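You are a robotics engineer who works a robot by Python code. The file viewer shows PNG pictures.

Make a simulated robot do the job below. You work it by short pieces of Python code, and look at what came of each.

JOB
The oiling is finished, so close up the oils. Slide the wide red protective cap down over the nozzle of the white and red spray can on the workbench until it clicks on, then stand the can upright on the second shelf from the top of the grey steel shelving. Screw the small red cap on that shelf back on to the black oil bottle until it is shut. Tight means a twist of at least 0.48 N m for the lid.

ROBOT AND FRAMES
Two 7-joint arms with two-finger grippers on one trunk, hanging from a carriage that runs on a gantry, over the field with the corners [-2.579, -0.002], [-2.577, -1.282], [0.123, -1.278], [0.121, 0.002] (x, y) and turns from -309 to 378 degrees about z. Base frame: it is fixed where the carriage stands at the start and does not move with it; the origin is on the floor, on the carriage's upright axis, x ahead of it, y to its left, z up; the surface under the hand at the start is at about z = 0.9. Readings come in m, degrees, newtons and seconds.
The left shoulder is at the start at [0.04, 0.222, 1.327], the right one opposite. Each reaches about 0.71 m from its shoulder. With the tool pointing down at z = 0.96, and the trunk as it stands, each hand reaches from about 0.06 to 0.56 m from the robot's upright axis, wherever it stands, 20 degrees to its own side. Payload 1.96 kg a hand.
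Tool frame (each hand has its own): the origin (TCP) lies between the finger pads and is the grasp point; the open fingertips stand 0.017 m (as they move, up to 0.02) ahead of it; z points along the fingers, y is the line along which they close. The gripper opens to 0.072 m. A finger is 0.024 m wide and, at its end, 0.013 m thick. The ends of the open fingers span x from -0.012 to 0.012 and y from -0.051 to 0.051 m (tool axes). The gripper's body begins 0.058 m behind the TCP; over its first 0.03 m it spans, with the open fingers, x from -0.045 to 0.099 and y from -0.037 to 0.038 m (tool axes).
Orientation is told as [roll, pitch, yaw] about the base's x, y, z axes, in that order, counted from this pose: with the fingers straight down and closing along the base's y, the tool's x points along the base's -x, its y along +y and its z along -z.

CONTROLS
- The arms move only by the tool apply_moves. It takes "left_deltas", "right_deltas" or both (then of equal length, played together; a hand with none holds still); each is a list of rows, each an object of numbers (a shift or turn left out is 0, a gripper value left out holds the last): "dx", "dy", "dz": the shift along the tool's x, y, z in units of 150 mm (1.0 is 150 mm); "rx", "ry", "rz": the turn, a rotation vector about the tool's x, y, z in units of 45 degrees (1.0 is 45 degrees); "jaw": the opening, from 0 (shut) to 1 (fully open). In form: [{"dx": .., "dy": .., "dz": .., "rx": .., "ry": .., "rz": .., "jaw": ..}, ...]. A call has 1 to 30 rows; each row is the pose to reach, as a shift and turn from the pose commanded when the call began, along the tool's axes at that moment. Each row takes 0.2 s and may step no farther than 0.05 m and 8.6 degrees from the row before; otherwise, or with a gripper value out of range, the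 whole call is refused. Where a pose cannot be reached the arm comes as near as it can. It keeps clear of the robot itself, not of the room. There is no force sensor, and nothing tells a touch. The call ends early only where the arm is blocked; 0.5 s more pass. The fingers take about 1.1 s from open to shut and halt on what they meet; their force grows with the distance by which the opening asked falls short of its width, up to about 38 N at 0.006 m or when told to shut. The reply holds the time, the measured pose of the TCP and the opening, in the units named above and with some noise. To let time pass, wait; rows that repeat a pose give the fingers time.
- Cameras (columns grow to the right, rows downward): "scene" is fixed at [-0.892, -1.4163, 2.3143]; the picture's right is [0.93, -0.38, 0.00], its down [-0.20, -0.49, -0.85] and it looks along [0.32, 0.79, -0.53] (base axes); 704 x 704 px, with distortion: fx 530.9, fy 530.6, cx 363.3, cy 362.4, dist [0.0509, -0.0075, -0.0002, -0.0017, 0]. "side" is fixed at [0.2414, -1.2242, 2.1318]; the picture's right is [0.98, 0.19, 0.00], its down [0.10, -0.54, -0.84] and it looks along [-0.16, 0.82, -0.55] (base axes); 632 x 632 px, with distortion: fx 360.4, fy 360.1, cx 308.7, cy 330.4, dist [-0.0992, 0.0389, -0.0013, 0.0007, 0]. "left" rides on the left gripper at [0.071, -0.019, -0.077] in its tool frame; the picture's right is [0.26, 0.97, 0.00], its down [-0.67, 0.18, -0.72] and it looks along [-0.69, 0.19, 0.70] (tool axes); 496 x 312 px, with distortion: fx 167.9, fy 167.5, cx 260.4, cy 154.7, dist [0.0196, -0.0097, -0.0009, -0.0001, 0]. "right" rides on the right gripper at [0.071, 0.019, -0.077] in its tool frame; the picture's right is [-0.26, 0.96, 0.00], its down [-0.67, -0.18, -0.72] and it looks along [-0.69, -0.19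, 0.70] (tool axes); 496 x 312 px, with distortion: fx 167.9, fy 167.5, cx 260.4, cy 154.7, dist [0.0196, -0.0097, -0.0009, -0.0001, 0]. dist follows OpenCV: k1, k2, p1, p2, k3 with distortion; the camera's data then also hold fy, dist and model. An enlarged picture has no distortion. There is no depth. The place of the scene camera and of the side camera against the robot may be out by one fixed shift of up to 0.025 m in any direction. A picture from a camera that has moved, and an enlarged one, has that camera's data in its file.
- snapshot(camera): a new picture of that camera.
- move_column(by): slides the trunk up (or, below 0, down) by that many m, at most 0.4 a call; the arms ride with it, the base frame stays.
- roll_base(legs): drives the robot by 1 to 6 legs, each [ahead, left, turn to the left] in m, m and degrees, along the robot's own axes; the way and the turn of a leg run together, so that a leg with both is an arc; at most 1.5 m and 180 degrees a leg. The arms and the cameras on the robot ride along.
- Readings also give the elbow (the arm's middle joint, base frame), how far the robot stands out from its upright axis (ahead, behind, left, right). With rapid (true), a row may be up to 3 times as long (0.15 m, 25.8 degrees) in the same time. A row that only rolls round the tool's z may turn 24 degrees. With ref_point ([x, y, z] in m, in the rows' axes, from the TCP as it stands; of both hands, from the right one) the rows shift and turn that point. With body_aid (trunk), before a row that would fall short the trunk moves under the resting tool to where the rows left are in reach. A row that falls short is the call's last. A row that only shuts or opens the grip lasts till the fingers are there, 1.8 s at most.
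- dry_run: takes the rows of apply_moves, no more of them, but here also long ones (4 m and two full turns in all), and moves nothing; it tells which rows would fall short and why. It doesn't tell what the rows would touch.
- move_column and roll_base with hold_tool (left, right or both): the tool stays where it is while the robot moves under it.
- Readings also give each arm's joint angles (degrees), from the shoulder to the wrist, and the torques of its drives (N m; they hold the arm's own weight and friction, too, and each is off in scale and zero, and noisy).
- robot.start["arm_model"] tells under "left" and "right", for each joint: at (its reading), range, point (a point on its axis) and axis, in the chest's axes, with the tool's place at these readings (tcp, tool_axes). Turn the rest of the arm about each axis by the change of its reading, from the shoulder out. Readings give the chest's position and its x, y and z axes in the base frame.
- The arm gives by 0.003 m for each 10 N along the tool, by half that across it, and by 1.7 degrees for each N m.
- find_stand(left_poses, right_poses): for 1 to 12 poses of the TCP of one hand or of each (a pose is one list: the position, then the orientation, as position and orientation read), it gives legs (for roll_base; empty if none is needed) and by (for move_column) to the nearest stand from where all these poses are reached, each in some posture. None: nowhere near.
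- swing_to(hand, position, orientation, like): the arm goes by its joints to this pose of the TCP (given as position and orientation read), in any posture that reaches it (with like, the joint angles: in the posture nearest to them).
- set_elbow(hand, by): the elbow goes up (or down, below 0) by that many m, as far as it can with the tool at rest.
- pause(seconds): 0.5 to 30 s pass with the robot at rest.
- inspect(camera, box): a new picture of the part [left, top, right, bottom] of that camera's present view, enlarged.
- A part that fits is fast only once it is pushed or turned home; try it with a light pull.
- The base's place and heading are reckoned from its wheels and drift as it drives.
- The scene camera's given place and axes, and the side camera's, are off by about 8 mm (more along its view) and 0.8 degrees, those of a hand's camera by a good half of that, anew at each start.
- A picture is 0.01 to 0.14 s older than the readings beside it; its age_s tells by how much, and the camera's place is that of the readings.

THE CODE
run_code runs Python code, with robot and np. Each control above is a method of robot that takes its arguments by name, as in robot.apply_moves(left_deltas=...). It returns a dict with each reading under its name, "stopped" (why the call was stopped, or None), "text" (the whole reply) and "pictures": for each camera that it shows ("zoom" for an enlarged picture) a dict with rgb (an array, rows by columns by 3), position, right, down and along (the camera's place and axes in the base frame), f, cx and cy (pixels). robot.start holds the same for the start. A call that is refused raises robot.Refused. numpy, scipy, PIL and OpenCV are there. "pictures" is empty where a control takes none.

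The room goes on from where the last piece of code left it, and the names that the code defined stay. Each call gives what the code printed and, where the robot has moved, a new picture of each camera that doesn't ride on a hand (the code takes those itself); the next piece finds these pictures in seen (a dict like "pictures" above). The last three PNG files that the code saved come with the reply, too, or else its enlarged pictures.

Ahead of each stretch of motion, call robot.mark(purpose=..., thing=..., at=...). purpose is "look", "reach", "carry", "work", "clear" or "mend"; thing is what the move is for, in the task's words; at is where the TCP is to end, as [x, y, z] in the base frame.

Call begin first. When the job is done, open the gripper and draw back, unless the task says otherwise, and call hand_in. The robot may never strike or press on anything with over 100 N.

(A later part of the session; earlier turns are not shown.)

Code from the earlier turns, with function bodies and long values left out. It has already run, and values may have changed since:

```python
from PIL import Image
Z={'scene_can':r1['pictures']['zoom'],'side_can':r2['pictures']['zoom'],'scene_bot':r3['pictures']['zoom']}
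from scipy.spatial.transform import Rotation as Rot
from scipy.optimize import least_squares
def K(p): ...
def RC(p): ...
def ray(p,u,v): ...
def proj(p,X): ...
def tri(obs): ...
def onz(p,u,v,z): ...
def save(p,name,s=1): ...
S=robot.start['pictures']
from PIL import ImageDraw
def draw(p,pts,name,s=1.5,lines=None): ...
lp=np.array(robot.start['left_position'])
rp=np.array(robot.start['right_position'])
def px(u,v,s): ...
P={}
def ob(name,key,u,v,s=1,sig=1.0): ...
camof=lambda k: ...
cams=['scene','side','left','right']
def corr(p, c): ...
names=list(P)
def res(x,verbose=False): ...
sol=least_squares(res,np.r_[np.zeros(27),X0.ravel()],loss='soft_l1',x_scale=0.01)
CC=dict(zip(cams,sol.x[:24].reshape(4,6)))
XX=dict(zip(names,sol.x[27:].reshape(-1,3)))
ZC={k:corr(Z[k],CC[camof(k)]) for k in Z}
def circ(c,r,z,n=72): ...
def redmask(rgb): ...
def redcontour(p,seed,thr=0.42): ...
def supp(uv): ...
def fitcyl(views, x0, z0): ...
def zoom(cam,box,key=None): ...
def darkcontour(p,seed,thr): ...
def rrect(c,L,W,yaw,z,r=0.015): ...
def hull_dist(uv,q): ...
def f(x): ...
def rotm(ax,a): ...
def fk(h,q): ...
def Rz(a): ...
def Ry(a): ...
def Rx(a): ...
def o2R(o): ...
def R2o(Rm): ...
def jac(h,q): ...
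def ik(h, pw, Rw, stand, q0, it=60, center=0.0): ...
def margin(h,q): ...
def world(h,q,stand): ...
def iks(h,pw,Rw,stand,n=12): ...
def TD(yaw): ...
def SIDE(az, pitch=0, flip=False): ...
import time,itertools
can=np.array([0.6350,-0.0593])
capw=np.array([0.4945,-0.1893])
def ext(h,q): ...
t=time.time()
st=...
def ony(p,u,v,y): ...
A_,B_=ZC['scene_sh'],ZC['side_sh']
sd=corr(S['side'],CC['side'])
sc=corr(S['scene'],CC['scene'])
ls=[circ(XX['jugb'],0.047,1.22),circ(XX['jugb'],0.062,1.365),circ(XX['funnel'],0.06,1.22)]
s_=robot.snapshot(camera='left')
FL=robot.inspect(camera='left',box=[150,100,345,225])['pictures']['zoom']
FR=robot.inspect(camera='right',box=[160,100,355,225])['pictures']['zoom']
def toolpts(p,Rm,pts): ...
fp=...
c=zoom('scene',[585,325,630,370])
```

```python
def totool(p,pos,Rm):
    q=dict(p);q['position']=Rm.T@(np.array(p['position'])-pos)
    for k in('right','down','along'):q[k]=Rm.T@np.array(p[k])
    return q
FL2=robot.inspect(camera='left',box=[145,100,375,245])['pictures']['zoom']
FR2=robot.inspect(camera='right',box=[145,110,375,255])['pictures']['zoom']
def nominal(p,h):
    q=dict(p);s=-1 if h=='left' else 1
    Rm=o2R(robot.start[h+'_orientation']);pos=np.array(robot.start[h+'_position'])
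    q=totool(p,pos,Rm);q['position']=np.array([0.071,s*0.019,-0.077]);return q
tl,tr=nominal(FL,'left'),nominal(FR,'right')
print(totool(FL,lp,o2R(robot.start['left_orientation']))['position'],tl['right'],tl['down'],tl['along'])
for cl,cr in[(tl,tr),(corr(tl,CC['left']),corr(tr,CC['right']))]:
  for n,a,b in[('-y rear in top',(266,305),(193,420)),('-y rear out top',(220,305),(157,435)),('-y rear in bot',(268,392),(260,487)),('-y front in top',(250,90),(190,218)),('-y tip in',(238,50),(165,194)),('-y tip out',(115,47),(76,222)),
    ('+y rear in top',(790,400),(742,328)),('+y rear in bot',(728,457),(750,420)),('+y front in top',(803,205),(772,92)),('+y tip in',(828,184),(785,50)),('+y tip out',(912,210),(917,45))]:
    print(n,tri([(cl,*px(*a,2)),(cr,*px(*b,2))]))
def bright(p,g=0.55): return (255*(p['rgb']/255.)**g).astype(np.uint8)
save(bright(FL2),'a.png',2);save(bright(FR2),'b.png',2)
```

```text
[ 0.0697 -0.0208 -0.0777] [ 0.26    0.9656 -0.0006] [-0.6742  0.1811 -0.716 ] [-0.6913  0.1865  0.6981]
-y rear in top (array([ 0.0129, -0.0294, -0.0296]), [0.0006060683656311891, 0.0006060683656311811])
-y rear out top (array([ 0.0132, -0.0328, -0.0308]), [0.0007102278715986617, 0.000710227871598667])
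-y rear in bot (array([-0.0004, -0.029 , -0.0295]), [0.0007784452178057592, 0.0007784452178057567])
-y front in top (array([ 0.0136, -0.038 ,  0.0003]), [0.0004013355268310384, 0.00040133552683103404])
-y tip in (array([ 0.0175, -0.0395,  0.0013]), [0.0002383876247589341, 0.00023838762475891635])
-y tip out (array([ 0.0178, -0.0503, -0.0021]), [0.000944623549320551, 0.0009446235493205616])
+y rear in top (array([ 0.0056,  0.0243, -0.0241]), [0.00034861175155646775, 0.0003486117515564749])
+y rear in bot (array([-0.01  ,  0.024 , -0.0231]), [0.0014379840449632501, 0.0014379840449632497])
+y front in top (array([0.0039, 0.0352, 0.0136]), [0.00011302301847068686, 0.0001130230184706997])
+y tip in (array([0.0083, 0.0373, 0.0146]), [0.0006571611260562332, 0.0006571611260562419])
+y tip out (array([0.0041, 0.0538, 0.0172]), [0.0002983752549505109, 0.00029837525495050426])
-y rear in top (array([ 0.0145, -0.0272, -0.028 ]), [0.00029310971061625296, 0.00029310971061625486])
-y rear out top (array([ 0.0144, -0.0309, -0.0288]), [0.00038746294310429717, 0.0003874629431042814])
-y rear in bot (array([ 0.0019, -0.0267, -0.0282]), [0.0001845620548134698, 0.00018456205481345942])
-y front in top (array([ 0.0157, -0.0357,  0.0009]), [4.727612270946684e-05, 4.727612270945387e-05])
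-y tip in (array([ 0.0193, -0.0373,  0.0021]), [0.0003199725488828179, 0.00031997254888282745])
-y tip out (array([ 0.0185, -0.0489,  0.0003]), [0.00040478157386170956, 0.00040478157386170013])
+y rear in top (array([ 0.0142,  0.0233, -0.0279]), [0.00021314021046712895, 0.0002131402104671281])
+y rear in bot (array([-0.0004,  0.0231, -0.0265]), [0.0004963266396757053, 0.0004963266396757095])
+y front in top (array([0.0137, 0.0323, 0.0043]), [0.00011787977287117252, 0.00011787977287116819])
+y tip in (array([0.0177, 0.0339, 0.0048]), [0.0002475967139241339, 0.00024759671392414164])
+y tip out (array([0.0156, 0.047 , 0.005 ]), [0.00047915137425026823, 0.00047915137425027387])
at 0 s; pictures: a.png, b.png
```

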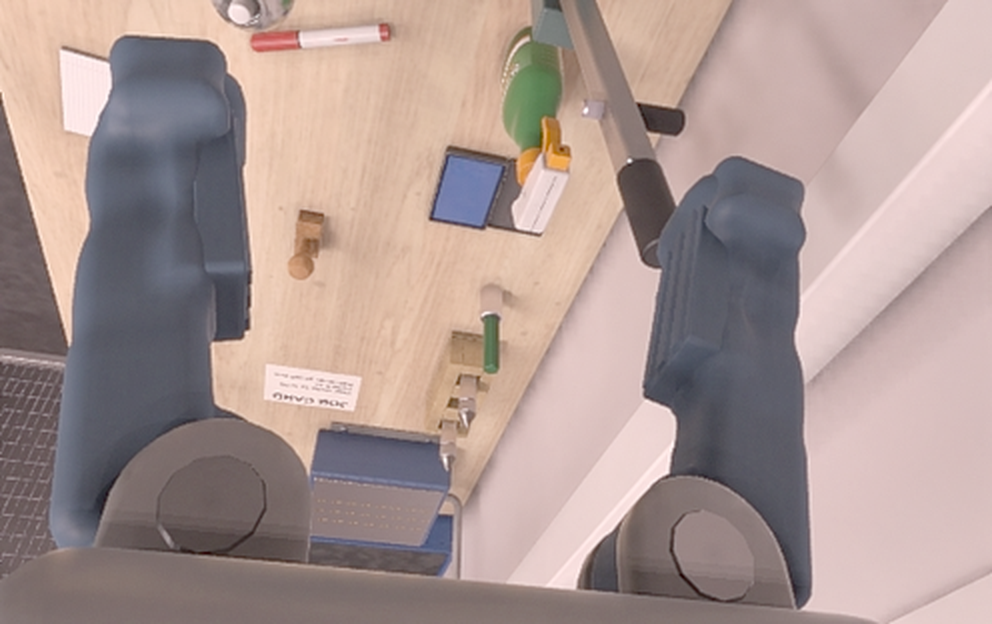

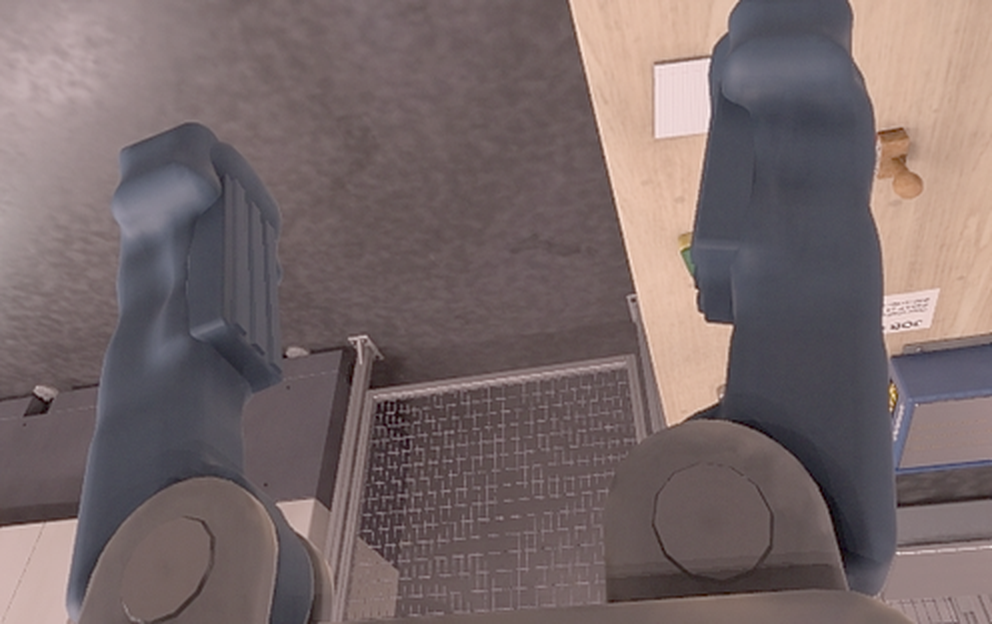

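```python
FZ={}
FZ['La']=robot.inspect(camera='left',box=[150,160,235,245])['pictures']['zoom']
FZ['Lb']=robot.inspect(camera='left',box=[270,160,355,245])['pictures']['zoom']
FZ['Ra']=robot.inspect(camera='right',box=[150,175,235,260])['pictures']['zoom']
FZ['Rb']=robot.inspect(camera='right',box=[270,160,355,245])['pictures']['zoom']
def grid(img,step=50):
    im=Image.fromarray(img);d=ImageDraw.Draw(im)
    for x in range(0,im.width,step): d.line([x,0,x,5],fill=(255,255,0)); d.text((x+2,6),str(x),fill=(255,255,0))
    for y in range(0,im.height,step): d.line([0,y,5,y],fill=(255,255,0)); d.text((7,y),str(y),fill=(255,255,0))
    return np.array(im)
def up(img,s): return np.array(Image.fromarray(img).resize((int(img.shape[1]*s),int(img.shape[0]*s)),Image.LANCZOS))
save(np.hstack([up(bright(FZ[k],0.45)[:,92:404],2) for k in('La','Lb')]),'a.png')
save(np.hstack([up(bright(FZ[k],0.45)[:,92:404],2) for k in('Ra','Rb')]),'b.png')
```

```text
at 0 s; pictures: a.png, b.png
```

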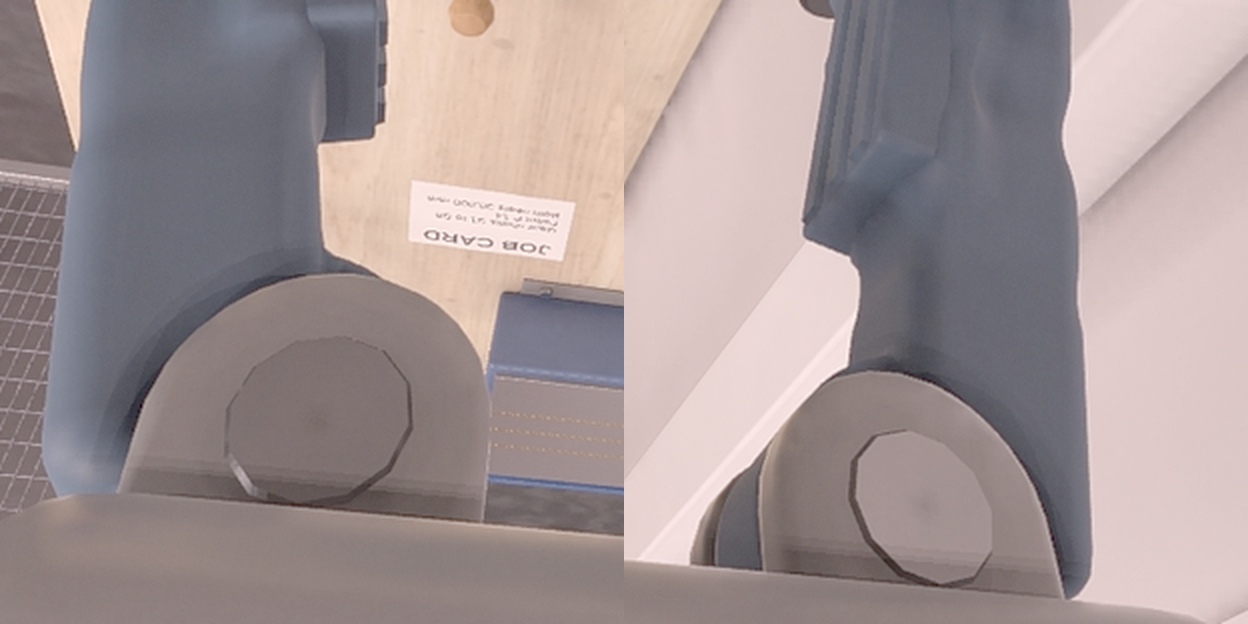

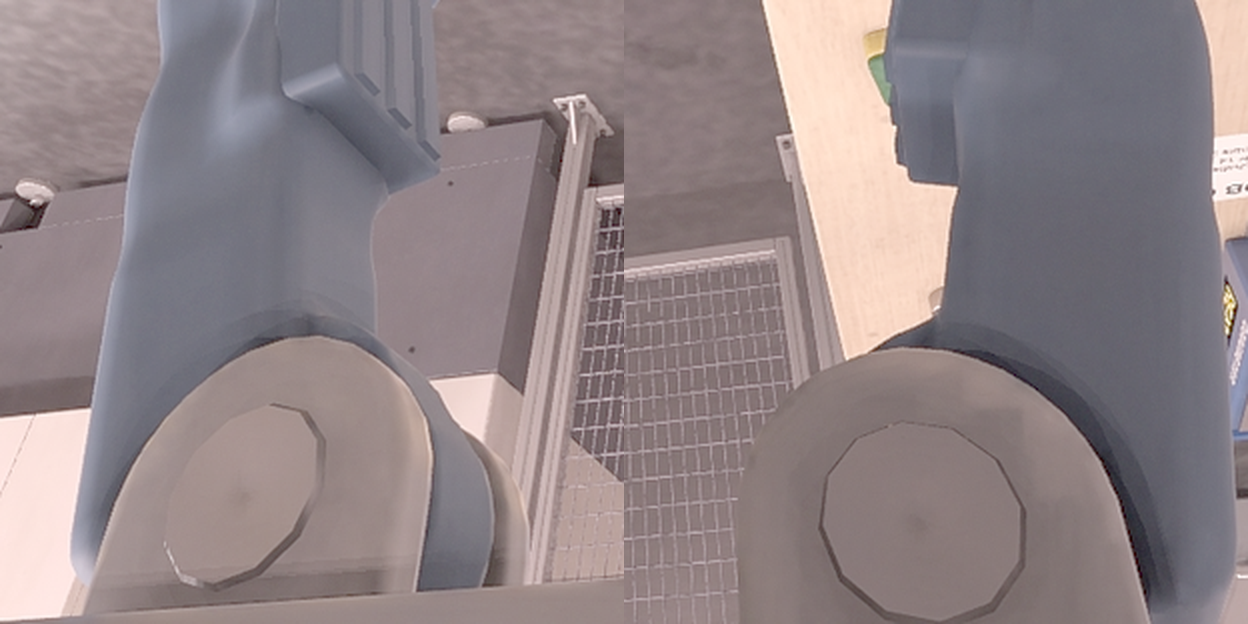

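```python
def fpx(u,v):
    if u>=624:u-=624
    a,b=px(u,v,2);return a+92,b
FT={k:nominal(FZ[k],'left' if k[0]=='L' else 'right') for k in FZ};FT['Lw']=tl;FT['Rw']=tr
fobs=[('La','piv',-1,fpx(316,417),1),('Lb','piv',1,fpx(925,507),1),('Ra','piv',-1,fpx(241,494),1),('Rb','piv',1,fpx(916,522),1),
('La','pb',-1,fpx(375,137),1.5),('Lb','pb',1,fpx(804,234),1.5),('Ra','pb',-1,fpx(439,171),1.5),('Rb','pb',1,fpx(910,180),1.5),
('Lb','pt',1,fpx(880,137),2.5),('Ra','pt',-1,fpx(340,68),2.5),('Rb','pt',1,fpx(890,48),2.5),
('Lw','ti',-1,px(238,50,2),2),('Rw','ti',-1,px(165,194,2),2),('Lw','ti',1,px(828,184,2),2),('Rw','ti',1,px(785,50,2),2),
('Lw','to',-1,px(117,47,2),2),('Rw','to',-1,px(76,222,2),2),('Lw','to',1,px(912,210,2),2),('Rw','to',1,px(915,45,2),2)]
Zall=dict(Z);Z={k:Zall[k] for k in set(o[0] for n in P for o in P[n])}
def res2(x,verbose=False):
    y=x[:-18].copy();e=x[-18:]
    C=dict(zip(cams,x[:24].reshape(4,6)))
    F={'piv':e[0:3],'pt':e[3:6],'pb':e[3:6]*[-1,1,1],'ti':e[6:9],'to':e[9:12]};r=[]
    for k,n,s,uv,sg in fobs:
        d=proj(corr(FT[k],C[camof(k)]),F[n]*[1,s,1])[0]-uv;r+=list(d/sg)
        if verbose:print(k,n,s,d.round(1))
    r+=list((e[6:9]-[0.0113,0.0385,0.0155])/0.001)+list((e[9:12]-[0.0113,0.0505,0.012])/[.001,.0007,.0015])+list(e[12:]/0.001)
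    y[12:15]+=e[12:15];y[18:21]+=e[15:18]
    return np.r_[res(y),r]
sol2=least_squares(res2,np.r_[sol.x,0.012,0.02,-0.05,0.007,0.026,-0.024,0.0113,0.0385,0.0155,0.0113,0.0505,0.012,np.zeros(6)],loss='soft_l1',x_scale=0.01)
res2(sol2.x,True);print(sol2.x[-18:].reshape(-1,3))
CC=dict(zip(cams,sol2.x[:24].reshape(4,6)));XX=dict(zip(names,sol2.x[27:-18].reshape(-1,3)))
for c in cams: print(c,CC[c][:3],np.degrees(CC[c][3:]))
for n in ['nozzle','captop','dot','mouth','scap','sd1','shFL','topFR']: print(n,XX[n])
Z=Zall;ZC={k:corr(Z[k],CC[camof(k)]) for k in Z}
```

```text
La piv -1 [0.7 0.1]
Lb piv 1 [-0.   0.1]
Ra piv -1 [-0.1 -0.2]
Rb piv 1 [0.5 0. ]
La pb -1 [-1.3 -0.8]
Lb pb 1 [-0.3  1. ]
Ra pb -1 [-0.3  0.1]
Rb pb 1 [-1.7  0. ]
Lb pt 1 [ 0.1 -1.1]
Ra pt -1 [ 0.2 -0.1]
Rb pt 1 [0.4 0.5]
Lw ti -1 [-1.2  0.4]
Rw ti -1 [ 0.7 -1.8]
Lw ti 1 [-0.8 -1.7]
Rw ti 1 [0.6 1.5]
Lw to -1 [ 0.  -2.4]
Rw to -1 [0.3 1.8]
Lw to 1 [-0.2  2. ]
Rw to 1 [-1.5 -0.5]
[[ 0.0088  0.0235 -0.0472]
 [ 0.0072  0.0272 -0.0193]
 [ 0.0118  0.0389  0.0148]
 [ 0.0116  0.0511  0.0118]
 [ 0.      0.0002 -0.0001]
 [-0.0004  0.0001 -0.0005]]
scene [-0.0063 -0.      0.0127] [-0.6258 -0.9438  0.34  ]
side [0.0045 0.0005 0.0204] [ 0.2171  0.2874 -0.0806]
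left [ 0.0039 -0.0027  0.0016] [-0.075  -0.0471 -0.1621]
right [ 0.0048 -0.0051  0.0082] [-0.0155  0.3247  0.3938]
nozzle [ 0.6355 -0.0586  1.0555]
captop [ 0.4943 -0.1879  0.939 ]
dot [ 0.6933 -0.2711  0.8962]
mouth [-1.1054  0.2114  1.4273]
scap [-1.0287 -0.0059  1.238 ]
sd1 [-0.583   0.0899  1.219 ]
shFL [-1.2186 -0.0887  1.2182]
topFR [-0.36   -0.0853  1.7903]
at 0 s; pictures: none, as the robot has not moved
```

```python
from scipy.interpolate import CubicSpline,PchipInterpolator
from scipy.spatial.transform import RotationSpline,Slerp
CMD={};LAST={}
def show(r,full=False):
    LAST.update(r)
    print('t',r.get('time'),'stopped',r['stopped'],'base',r.get('robot x, y, heading'),'chest',r.get('chest position'))
    for h in('left','right'):
        s=f" {h}: p {r[h+'_position']} o {r[h+'_orientation']} gap {r[h+'_finger_gap']} q {r[h+'_joint angles']} elbow {r[h+'_elbow']}"
        if h in CMD: s+=f" | err {(np.array(r[h+'_position'])-CMD[h][0]).round(4)} {np.degrees(Rot.from_matrix(o2R(r[h+'_orientation'])@CMD[h][1].T).as_rotvec()).round(1)}"
        print(s); print('    tq',r[h+'_joint torques'])
    if full: print(r['text'])
def stand_now():
    c=LAST['chest position'];a=LAST['chest axes'];return (c[0],c[1],np.degrees(np.arctan2(a[0][1],a[0][0])),c[2])
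robot.mark(purpose='reach',thing='wide red protective cap',at=[0.4943,-0.188,0.942])
r=robot.roll_base(legs=[[0.118,-0.17,0]]);show(r,True)
r=robot.move_column(by=-0.077);show(r)
```

```text
t 1.8 stopped None base [0.12, -0.1713, -0.1] chest [0.1189, -0.1713, 1.3271]
 left: p [0.5274, -0.1, 1.4616] o [0.0, 0.0, 0.0] gap 0.0721 q [156.7, -11.5, 19.5, 52.1, 10.8, -102.4, 11.9] elbow [0.2835, -0.0073, 1.5485]
    tq [9.74, 3.98, -0.07, -4.69, 0.03, -0.01, 0.06]
 right: p [0.5111, -0.4963, 1.4836] o [0.1, 0.1, 0.1] gap 0.0719 q [162.8, 8.8, -13.4, 57.3, -16.8, -104.5, 0.9] elbow [0.2586, -0.4404, 1.5663]
    tq [8.8, -3.16, 0.49, -4.66, 0.03, -0.03, 0.03]
time: 1.8
left_position: [0.5274, -0.1, 1.4616]
left_orientation: [0.0, 0.0, 0.0]
left_finger_gap: 0.0721
left_joint angles: [156.7, -11.5, 19.5, 52.1, 10.8, -102.4, 11.9]
left_joint torques: [9.74, 3.98, -0.07, -4.69, 0.03, -0.01, 0.06]
left_elbow: [0.2835, -0.0073, 1.5485]
right_position: [0.5111, -0.4963, 1.4836]
right_orientation: [0.1, 0.1, 0.1]
right_finger_gap: 0.0719
right_joint angles: [162.8, 8.8, -13.4, 57.3, -16.8, -104.5, 0.9]
right_joint torques: [8.8, -3.16, 0.49, -4.66, 0.03, -0.03, 0.03]
right_elbow: [0.2586, -0.4404, 1.5663]
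trunk travel left (down, up): [-0.65, 0.19]
robot x, y, heading: [0.12, -0.1713, -0.1]
stands out: [0.454, 0.094, 0.283, 0.376]
chest position: [0.1189, -0.1713, 1.3271]
chest axes: [[1.0, 0.0, 0.0001], [0.0, 1.0, -0.0001], [-0.0001, 0.0001, 1.0]]
t 3.3 stopped None base [0.1204, -0.1717, -0.1] chest [0.1179, -0.1719, 1.25]
 left: p [0.5268, -0.1001, 1.3849] o [0.0, 0.0, 0.0] gap 0.0721 q [156.7, -11.4, 19.5, 52.0, 10.4, -102.5, 12.2] elbow [0.2828, -0.0109, 1.4739]
    tq [9.09, 3.41, -0.25, -4.46, -0.05, 0.05, 0.09]
 right: p [0.5114, -0.4955, 1.4073] o [0.1, 0.1, 0.1] gap 0.0719 q [162.8, 8.7, -13.5, 57.2, -16.4, -104.5, 0.4] elbow [0.2639, -0.4399, 1.4858]
    tq [8.23, -2.85, 0.4, -4.38, 0.07, 0.06, 0.0]
at 3 s; pictures: scene, side
```

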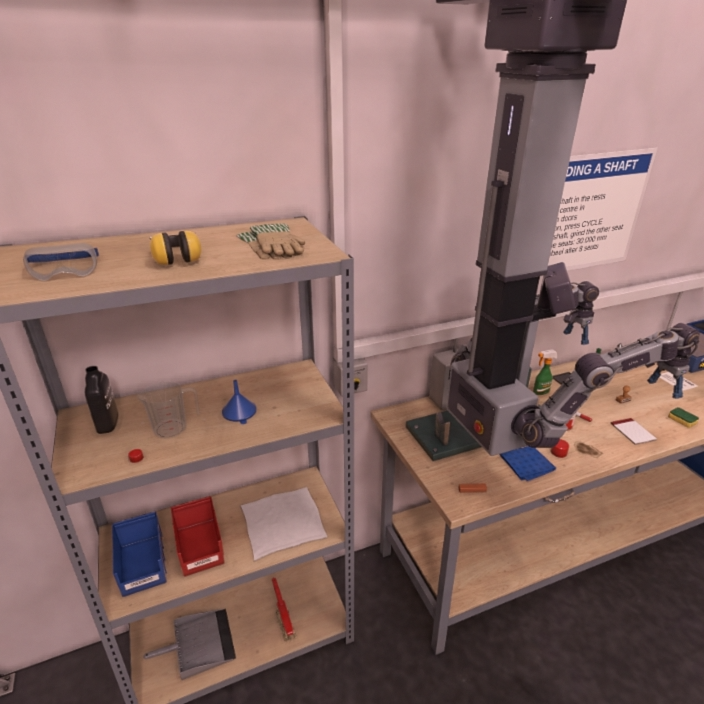

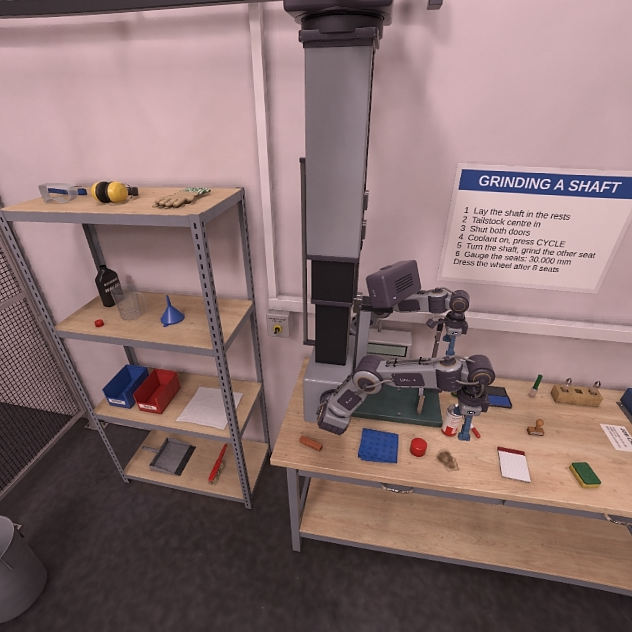

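```python
def hz(h,box,key=None): return zoom(h,box,key)
def boxaround(h,X,rad):
    p=corr(robot.snapshot(camera=h)['pictures'][h],CC[h]);X=np.array(X,float)
    uv=proj(p,X)[0];d=np.linalg.norm(X-p['position']);rr=max(26,p['f']*rad/((X-p['position'])@p['along']))
    H,W=p['rgb'].shape[:2];return [int(max(0,uv[0]-rr)),int(max(0,uv[1]-rr)),int(min(W,uv[0]+rr)),int(min(H,uv[1]+rr))]
def zat(h,X,rad,key=None): return zoom(h,boxaround(h,X,rad),key)
zb=0.8962
a=zat('left',[0.4943,-0.188,0.92],0.07,'L1cap');b=zat('right',[0.4943,-0.188,0.92],0.07,'R1cap');c=zat('left',[0.6355,-0.0586,1.0],0.08,'L1can')
for p in(a,b):
    ct=redcontour(p,proj(p,[0.4943,-0.188,0.93])[0])
    print(fitcyl([(p,ct)],[0.494,-0.188,0.0315,0.0315,0.94],zb))
print(fitcyl([(p,redcontour(p,proj(p,[0.4943,-0.188,0.93])[0])) for p in(a,b,ZC['L0'],ZC['R0'])],[0.494,-0.188,0.0315,0.0315,0.94],zb))
ls=[circ([0.4943,-0.188],0.0315,z) for z in(zb,0.94)]+[circ([0.6355,-0.0586],0.0315,z) for z in(zb,1.023)]+[circ([0.6355,-0.0586],0.007,1.0555)]
draw(a,[],'a.png',2,ls);draw(b,[],'b.png',2,ls);draw(c,[],'c.png',2,ls)

def ease(n,a=0.25,b=0.25):
    t=(np.arange(n*20)+0.5)/(n*20);v=np.ones_like(t)
    if a: v=np.minimum(v,np.sin(np.pi/2*np.clip(t/a,0,1)))
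    if b: v=np.minimum(v,np.sin(np.pi/2*np.clip((1-t)/b,0,1)))
    s=np.cumsum(v);return (s/s[-1])[19::20]
def bez(ps,s):
    ps=[np.array(p,float) for p in ps];s=np.asarray(s)[:,None];ps=[p[None]+0*s for p in ps]
    while len(ps)>1: ps=[(1-s)*a+s*b for a,b in zip(ps,ps[1:])]
    return ps[0]
def path(ps,R0,R1,n,j0=None,j1=None,rs=(0,1),js=(0,1),a=0.25,b=0.3):
    s=ease(n,a,b);Pp=bez(ps,s);rv=Rot.from_matrix(R0.T@R1).as_rotvec();out=[]
    for si,p in zip(s,Pp):
        u=np.clip((si-rs[0])/(rs[1]-rs[0]),0,1);w=np.clip((si-js[0])/(js[1]-js[0]),0,1)
        out.append((p,R0@Rot.from_rotvec(rv*u).as_matrix(),None if j1 is None else j0+(j1-j0)*w))
    return out
def rows(h,pa):
    p0,R0=CMD[h];out=[];prev=np.zeros(3)
    for p,Rm,j in pa:
        d=R0.T@(np.array(p)-p0)/0.15;r=Rot.from_matrix(R0.T@Rm).as_rotvec();n=np.linalg.norm(r)
        if n>1e-6: r=min([r*(1+k*2*np.pi/n) for k in(-2,-1,0,1)],key=lambda c:np.linalg.norm(c-prev))
        prev=r;r=np.degrees(r)/45
        o=dict(zip(['dx','dy','dz','rx','ry','rz'],[round(float(x),5) for x in np.r_[d,r]]))
        if j is not None:o['jaw']=float(np.clip(j,0,1))
        out.append(o)
    return out
def steps(h,pa):
    pp=[CMD[h]]+[x[:2] for x in pa]
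    return max(np.linalg.norm(np.array(b[0])-a[0]) for a,b in zip(pp,pp[1:])),max(np.degrees(Rot.from_matrix(a[1].T@b[1]).magnitude()) for a,b in zip(pp,pp[1:]))
def args(left,right):
    n=max(len(x) for x in(left,right) if x);kw={}
    for h,pa in(('left',left),('right',right)):
        if pa: kw[h+'_deltas']=rows(h,list(pa)+[pa[-1]]*(n-len(pa)))
    return kw
def dry(left=None,right=None):
    for h,pa in(('left',left),('right',right)):
        if pa: print(h,len(pa),'steps',np.round(steps(h,pa),4))
    print(robot.dry_run(**args(left,right))['text'])
def go(left=None,right=None,quiet=False,**kw):
    r=robot.apply_moves(**args(left,right),**kw)
    for h,pa in(('left',left),('right',right)):
        if pa: CMD[h]=(np.array(pa[-1][0],float),pa[-1][1])
    if quiet and not r['stopped']: LAST.update(r)
    else: show(r)
    extra=[l for l in r['text'].split('\n') if l.split(':')[0] not in robot.start]
    if extra: print(extra)
    return r
def track(h,pa,st=None,q=None,center=0.0):
    st=st or stand_now();q=np.array(LAST[h+'_joint angles']) if q is None else q;out=[]
    for p,Rm,j in pa:
        q,e=ik(h,p,Rm,st,q,it=12 if center else 40,center=center);out.append((q,e))
    return out
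CMD['left']=(np.array([0.5272,-0.1000,1.3846]),o2R([0,0,0]));CMD['right']=(np.array([0.5112,-0.4960,1.4070]),o2R([0.1,0.1,0.1]))
st=stand_now();RS=SIDE(55,5)
for w in([0.56,-0.33,1.04],[0.58,-0.30,1.05]):
    for q in iks('right',w,RS,st,8):print(w,q.round(),world('right',q,st)[2][3])
print(np.degrees(Rot.from_matrix(RS@CMD['right'][1].T).as_rotvec()))
```

```text
Traceback (most recent call last):
  File "code18", line 9, in <module>
    a=zat('left',[0.4943,-0.188,0.92],0.07,'L1cap');b=zat('right',[0.4943,-0.188,0.92],0.07,'R1cap');c=zat('left',[0.6355,-0.0586,1.0],0.08,'L1can')
                                                      ~~~^^^^^^^^^^^^^^^^^^^^^^^^^^^^^^^^^^^^^^^^^^^
  File "code18", line 7, in zat
    def zat(h,X,rad,key=None): return zoom(h,boxaround(h,X,rad),key)
                                      ~~~~^^^^^^^^^^^^^^^^^^^^^^^^^^
  File "code8", line 3, in zoom
    p=robot.inspect(camera=cam,box=box)['pictures']['zoom']; q=corr(p,CC[cam])
      ~~~~~~~~~~~~~^^^^^^^^^^^^^^^^^^^^
Refused: -1 is not a number from 0 to 312
at 3 s; pictures: 034_zoom.png
```

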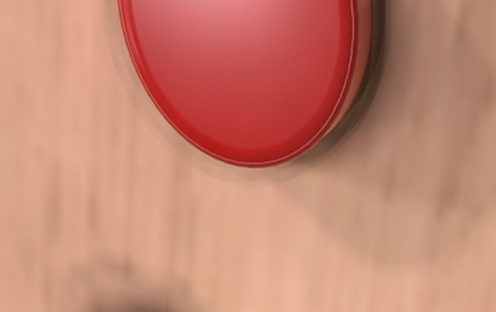

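```python
def ease(n,a=0.25,b=0.25):
    t=(np.arange(n*20)+0.5)/(n*20);v=np.ones_like(t)
    if a: v=np.minimum(v,np.sin(np.pi/2*np.clip(t/a,0,1)))
    if b: v=np.minimum(v,np.sin(np.pi/2*np.clip((1-t)/b,0,1)))
    s=np.cumsum(v);return (s/s[-1])[19::20]
def bez(ps,s):
    ps=[np.array(p,float) for p in ps];s=np.asarray(s)[:,None];ps=[p[None]+0*s for p in ps]
    while len(ps)>1: ps=[(1-s)*a+s*b for a,b in zip(ps,ps[1:])]
    return ps[0]
def path(ps,R0,R1,n,j0=None,j1=None,rs=(0,1),js=(0,1),a=0.25,b=0.3):
    s=ease(n,a,b);Pp=bez(ps,s);rv=Rot.from_matrix(R0.T@R1).as_rotvec();out=[]
    for si,p in zip(s,Pp):
        u=np.clip((si-rs[0])/(rs[1]-rs[0]),0,1);w=np.clip((si-js[0])/(js[1]-js[0]),0,1)
        out.append((p,R0@Rot.from_rotvec(rv*u).as_matrix(),None if j1 is None else j0+(j1-j0)*w))
    return out
def rows(h,pa):
    p0,R0=CMD[h];out=[];prev=np.zeros(3)
    for p,Rm,j in pa:
        d=R0.T@(np.array(p)-p0)/0.15;r=Rot.from_matrix(R0.T@Rm).as_rotvec();n=np.linalg.norm(r)
        if n>1e-6: r=min([r*(1+k*2*np.pi/n) for k in(-2,-1,0,1)],key=lambda c:np.linalg.norm(c-prev))
        prev=r;r=np.degrees(r)/45
        o=dict(zip(['dx','dy','dz','rx','ry','rz'],[round(float(x),5) for x in np.r_[d,r]]))
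        if j is not None:o['jaw']=float(np.clip(j,0,1))
        out.append(o)
    return out
def steps(h,pa):
    pp=[CMD[h]]+[x[:2] for x in pa]
    return max(np.linalg.norm(np.array(b[0])-a[0]) for a,b in zip(pp,pp[1:])),max(np.degrees(Rot.from_matrix(a[1].T@b[1]).magnitude()) for a,b in zip(pp,pp[1:]))
def args(left,right):
    n=max(len(x) for x in(left,right) if x);kw={}
    for h,pa in(('left',left),('right',right)):
        if pa: kw[h+'_deltas']=rows(h,list(pa)+[pa[-1]]*(n-len(pa)))
    return kw
def dry(left=None,right=None):
    for h,pa in(('left',left),('right',right)):
        if pa: print(h,len(pa),'steps',np.round(steps(h,pa),4))
    print(robot.dry_run(**args(left,right))['text'])
def go(left=None,right=None,quiet=False,**kw):
    r=robot.apply_moves(**args(left,right),**kw)
    for h,pa in(('left',left),('right',right)):
        if pa: CMD[h]=(np.array(pa[-1][0],float),pa[-1][1])
    if quiet and not r['stopped']: LAST.update(r)
    else: show(r)
    extra=[l for l in r['text'].split('\n') if l.split(':')[0] not in robot.start]
    if extra: print(extra)
    return r
def track(h,pa,st=None,q=None,center=0.0):
    st=st or stand_now();q=np.array(LAST[h+'_joint angles']) if q is None else q;out=[]
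    for p,Rm,j in pa:
        q,e=ik(h,p,Rm,st,q,it=12 if center else 40,center=center);out.append((q,e))
    return out
CMD['left']=(np.array([0.5272,-0.1000,1.3846]),o2R([0,0,0]));CMD['right']=(np.array([0.5112,-0.4960,1.4070]),o2R([0.1,0.1,0.1]))
st=stand_now();RS=SIDE(55,5)
for w in([0.56,-0.33,1.04],[0.60,-0.30,1.05]):
    for q in iks('right',w,RS,st,8):print(w,q.round(),world('right',q,st)[2][3])
print(np.degrees(Rot.from_matrix(RS@CMD['right'][1].T).as_rotvec()))
pr=path([CMD['right'][0],[0.56,-0.47,1.2],[0.57,-0.33,1.05]],CMD['right'][1],RS,24)
pl=path([CMD['left'][0],[0.49,-0.17,1.2],[0.4943,-0.188,1.08],[0.4943,-0.188,0.985]],CMD['left'][1],TD(30),24)
for h,pa in(('right',pr),('left',pl)):
    for (q,e),x in zip(track(h,pa),pa):print(h,x[0].round(3),q.round(),round(e,4),world(h,q,st)[2][3].round(2))
dry(pl,pr)
```

```text
[0.56, -0.33, 1.04] [ 81.  61.  52. 104. -35. -15.  74.] [ 0.2984 -0.6122  1.2102]
[0.56, -0.33, 1.04] [ 62.  65.  79. 105. -21. -17.  68.] [ 0.2736 -0.6199  1.1829]
[0.56, -0.33, 1.04] [ 95.  51.  26. 101. -54.  -9.  83.] [ 0.3347 -0.5878  1.2406]
[0.56, -0.33, 1.04] [ 17.  55. 146. 105.  16. -18.  50.] [ 0.2256 -0.6005  1.1027]
[0.6, -0.3, 1.05] [ 57.  57.  94.  98. -11. -16.  67.] [ 0.2977 -0.5976  1.161 ]
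[0.6, -0.3, 1.05] [ 98.  35.  19.  91. -62.  -1.  95.] [ 0.3772 -0.5379  1.2548]
[ 89.1687  46.6254 -97.5778]
right [ 0.512 -0.496  1.404] [ 162.    9.  -13.   57.  -16. -105.    1.] 0.0001 [ 0.26 -0.44  1.49]
right [ 0.514 -0.495  1.396] [ 162.   10.  -12.   58.  -14. -104.    2.] 0.0 [ 0.26 -0.45  1.48]
right [ 0.517 -0.493  1.383] [ 161.   12.  -10.   59.  -12. -104.    4.] 0.0 [ 0.27 -0.45  1.48]
right [ 0.521 -0.49   1.366] [ 160.   14.   -8.   61.   -9. -103.    6.] 0.0 [ 0.27 -0.46  1.48]
right [ 0.525 -0.486  1.347] [ 159.   17.   -5.   63.   -5. -101.    9.] 0.0 [ 0.27 -0.47  1.47]
right [ 0.529 -0.481  1.327] [157.  20.  -1.  66.  -1. -99.  13.] 0.0 [ 0.28 -0.49  1.46]
right [ 0.533 -0.476  1.307] [156.  24.   2.  68.   2. -96.  16.] 0.0 [ 0.28 -0.5   1.46]
right [ 0.537 -0.47   1.287] [154.  29.   6.  71.   6. -93.  20.] 0.0 [ 0.28 -0.52  1.44]
right [ 0.541 -0.463  1.267] [152.  33.  11.  73.   9. -89.  23.] 0.0 [ 0.29 -0.53  1.43]
right [ 0.545 -0.456  1.248] [149.  38.  15.  76.  11. -85.  27.] 0.0 [ 0.29 -0.55  1.42]
right [ 0.548 -0.448  1.229] [147.  44.  20.  79.  13. -80.  31.] 0.0 [ 0.29 -0.57  1.4 ]
right [ 0.551 -0.44   1.21 ] [143.  49.  25.  82.  14. -75.  36.] 0.0 [ 0.29 -0.58  1.38]
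right [ 0.554 -0.431  1.192] [139.  54.  30.  85.  14. -69.  40.] 0.0 [ 0.28 -0.6   1.36]
right [ 0.557 -0.421  1.174] [133.  59.  35.  88.  12. -64.  45.] 0.0 [ 0.28 -0.61  1.33]
right [ 0.559 -0.41   1.156] [127.  63.  39.  91.   9. -58.  50.] 0.0 [ 0.28 -0.62  1.31]
right [ 0.561 -0.4    1.139] [120.  66.  43.  94.   4. -52.  55.] 0.0 [ 0.28 -0.62  1.29]
right [ 0.563 -0.388  1.121] [113.  67.  47.  97.  -2. -46.  60.] 0.0 [ 0.28 -0.63  1.28]
right [ 0.565 -0.376  1.105] [105.  68.  49.  99.  -9. -39.  65.] 0.0 [ 0.28 -0.63  1.26]
right [ 0.567 -0.364  1.089] [ 99.  67.  51. 101. -16. -33.  69.] 0.0 [ 0.28 -0.63  1.25]
right [ 0.568 -0.353  1.076] [ 93.  66.  52. 102. -21. -27.  71.] 0.0 [ 0.29 -0.62  1.24]
right [ 0.569 -0.344  1.065] [ 88.  64.  53. 102. -26. -22.  73.] 0.0 [ 0.29 -0.62  1.23]
right [ 0.57  -0.336  1.057] [ 85.  63.  54. 103. -30. -18.  75.] 0.0 [ 0.3  -0.62  1.22]
right [ 0.57  -0.332  1.052] [ 82.  61.  54. 103. -32. -16.  75.] 0.0 [ 0.3  -0.61  1.22]
right [ 0.57 -0.33  1.05] [ 82.  61.  55. 103. -33. -15.  76.] 0.0 [ 0.3  -0.61  1.21]
left [ 0.526 -0.101  1.381] [ 157.  -11.   20.   53.   11. -101.   12.] 0.0001 [ 0.28 -0.01  1.47]
left [ 0.524 -0.105  1.37 ] [158. -11.  21.  57.  12. -99.  13.] 0.0 [ 0.28 -0.01  1.48]
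left [ 0.521 -0.112  1.353] [159. -11.  24.  62.  14. -94.  14.] 0.0 [ 0.27 -0.01  1.48]
left [ 0.517 -0.119  1.331] [160. -10.  26.  68.  16. -89.  15.] 0.0 [ 0.27 -0.01  1.48]
left [ 0.513 -0.128  1.307] [160. -10.  29.  73.  18. -84.  17.] 0.0 [ 0.27 -0.01  1.48]
left [ 0.51  -0.136  1.282] [159.  -9.  32.  78.  20. -79.  20.] 0.0 [ 0.27 -0.01  1.48]
left [ 0.506 -0.143  1.257] [157.  -9.  35.  82.  21. -74.  23.] 0.0 [ 0.28 -0.01  1.48]
left [ 0.504 -0.15   1.233] [156.  -9.  37.  85.  22. -69.  25.] 0.0 [ 0.28 -0.01  1.47]
left [ 0.501 -0.156  1.211] [153.  -9.  38.  87.  23. -65.  28.] 0.0 [ 0.29 -0.01  1.47]
left [ 0.499 -0.162  1.189] [151. -10.  39.  89.  23. -61.  31.] 0.0 [ 0.3  -0.01  1.46]
left [ 0.498 -0.167  1.167] [149. -10.  40.  90.  24. -57.  33.] 0.0 [ 0.31 -0.01  1.46]
left [ 0.497 -0.171  1.147] [146. -11.  41.  91.  24. -54.  35.] 0.0 [ 0.32 -0.02  1.45]
left [ 0.496 -0.175  1.127] [144. -12.  41.  91.  24. -51.  37.] 0.0 [ 0.32 -0.02  1.44]
left [ 0.495 -0.178  1.108] [141. -13.  41.  92.  25. -48.  39.] 0.0 [ 0.33 -0.02  1.43]
left [ 0.495 -0.181  1.089] [138. -14.  41.  92.  25. -45.  41.] 0.0 [ 0.34 -0.03  1.42]
left [ 0.494 -0.183  1.072] [136. -15.  40.  91.  25. -43.  43.] 0.0 [ 0.35 -0.03  1.41]
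left [ 0.494 -0.185  1.054] [133. -16.  40.  91.  25. -40.  44.] 0.0 [ 0.35 -0.04  1.4 ]
left [ 0.494 -0.186  1.038] [130. -16.  39.  90.  26. -38.  46.] 0.0 [ 0.36 -0.04  1.39]
left [ 0.494 -0.187  1.023] [128. -17.  38.  89.  26. -37.  47.] 0.0 [ 0.36 -0.04  1.38]
left [ 0.494 -0.188  1.01 ] [126. -18.  38.  88.  26. -35.  48.] 0.0 [ 0.37 -0.04  1.37]
left [ 0.494 -0.188  0.999] [124. -18.  37.  88.  26. -34.  49.] 0.0002 [ 0.37 -0.05  1.37]
left [ 0.494 -0.188  0.991] [122. -19.  37.  87.  26. -33.  50.] 0.0001 [ 0.37 -0.05  1.36]
left [ 0.494 -0.188  0.987] [122. -19.  36.  87.  26. -33.  50.] 0.0 [ 0.38 -0.05  1.36]
left [ 0.494 -0.188  0.985] [121. -19.  36.  87.  26. -32.  50.] 0.0 [ 0.38 -0.05  1.36]
left 24 steps [0.0268 1.5622]
right 24 steps [0.0213 7.299 ]
every row is in reach
at 3 s; pictures: scene, side
```

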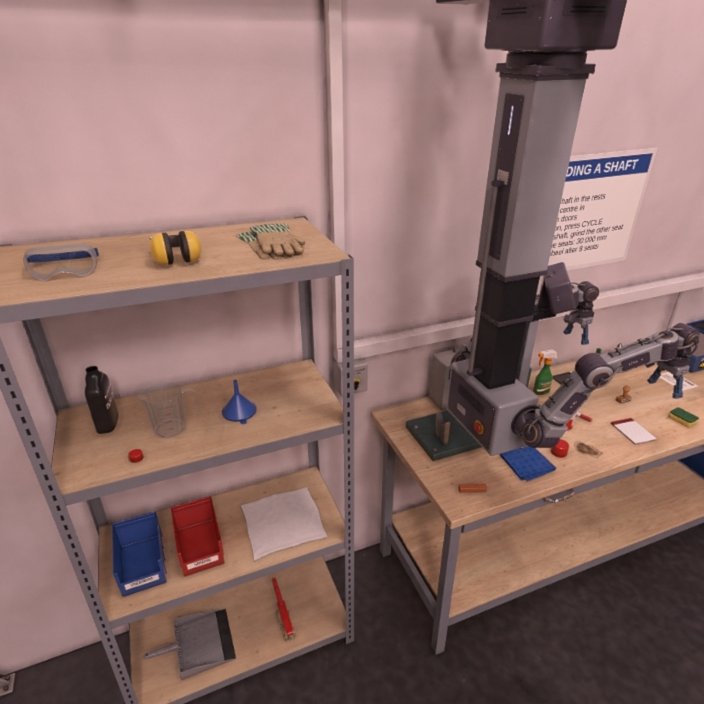

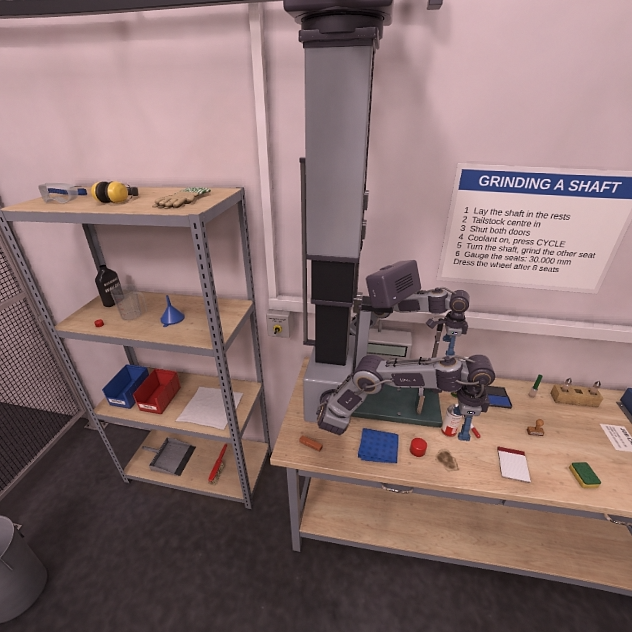

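```python
pr=path([CMD['right'][0],[0.56,-0.47,1.2],[0.575,-0.32,1.02]],CMD['right'][1],RS,22)
pl=path([CMD['left'][0],[0.49,-0.17,1.2],[0.4943,-0.188,1.08],[0.4943,-0.188,0.975]],CMD['left'][1],TD(30),22)
print(steps('right',pr))
robot.mark(purpose='reach',thing='wide red protective cap (right hand towards the spray can)',at=[0.4943,-0.188,0.942])
r=go(pl,pr)
a=zat('left',[0.4943,-0.188,0.925],0.055,'L1cap')
Lf=corr(robot.snapshot(camera='left')['pictures']['left'],CC['left']);Rf=corr(robot.snapshot(camera='right')['pictures']['right'],CC['right'])
ls=[circ([0.4943,-0.188],0.0315,z) for z in(zb,0.94)]+[circ([0.6355,-0.0586],0.0315,z) for z in(zb,1.023)]+[circ([0.6355,-0.0586],0.007,1.0555)]
draw(a,[],'a.png',2,ls);draw(Lf,[],'b.png',2,ls);draw(Rf,[],'c.png',2,ls)
```

```text
(np.float64(0.025326635278759838), np.float64(7.96253220361646))
t 8.1 stopped None base [0.1204, -0.1717, -0.1] chest [0.1185, -0.1708, 1.2501]
 left: p [0.4945, -0.1879, 0.9756] o [0.1, 0.2, 29.9] gap 0.0721 q [117.0, -17.1, 39.7, 84.8, 32.7, -30.3, 45.8] elbow [0.3864, -0.0429, 1.3441] | err [0.0002 0.0001 0.0006] [-0.   0.2 -0.1]
    tq [10.62, 3.38, 3.22, -2.61, 0.07, 0.05, 0.03]
 right: p [0.576, -0.3215, 1.0207] o [0.4, 85.1, -124.6] gap 0.0719 q [75.2, 55.8, 55.9, 96.2, -36.7, -15.7, 75.3] elbow [0.3137, -0.5969, 1.1944] | err [ 0.001  -0.0015  0.0007] [ 0.1 -0.1  0. ]
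    tq [9.3, 0.9, 6.59, 1.36, -1.81, -0.21, 0.07]
["left joints allow a turn about the tool's z of: [220.0, -150.0]", "right joints allow a turn about the tool's z of: [100.0, -270.0]"]
at 8 s; pictures: scene, side, a.png, b.png, c.png
```

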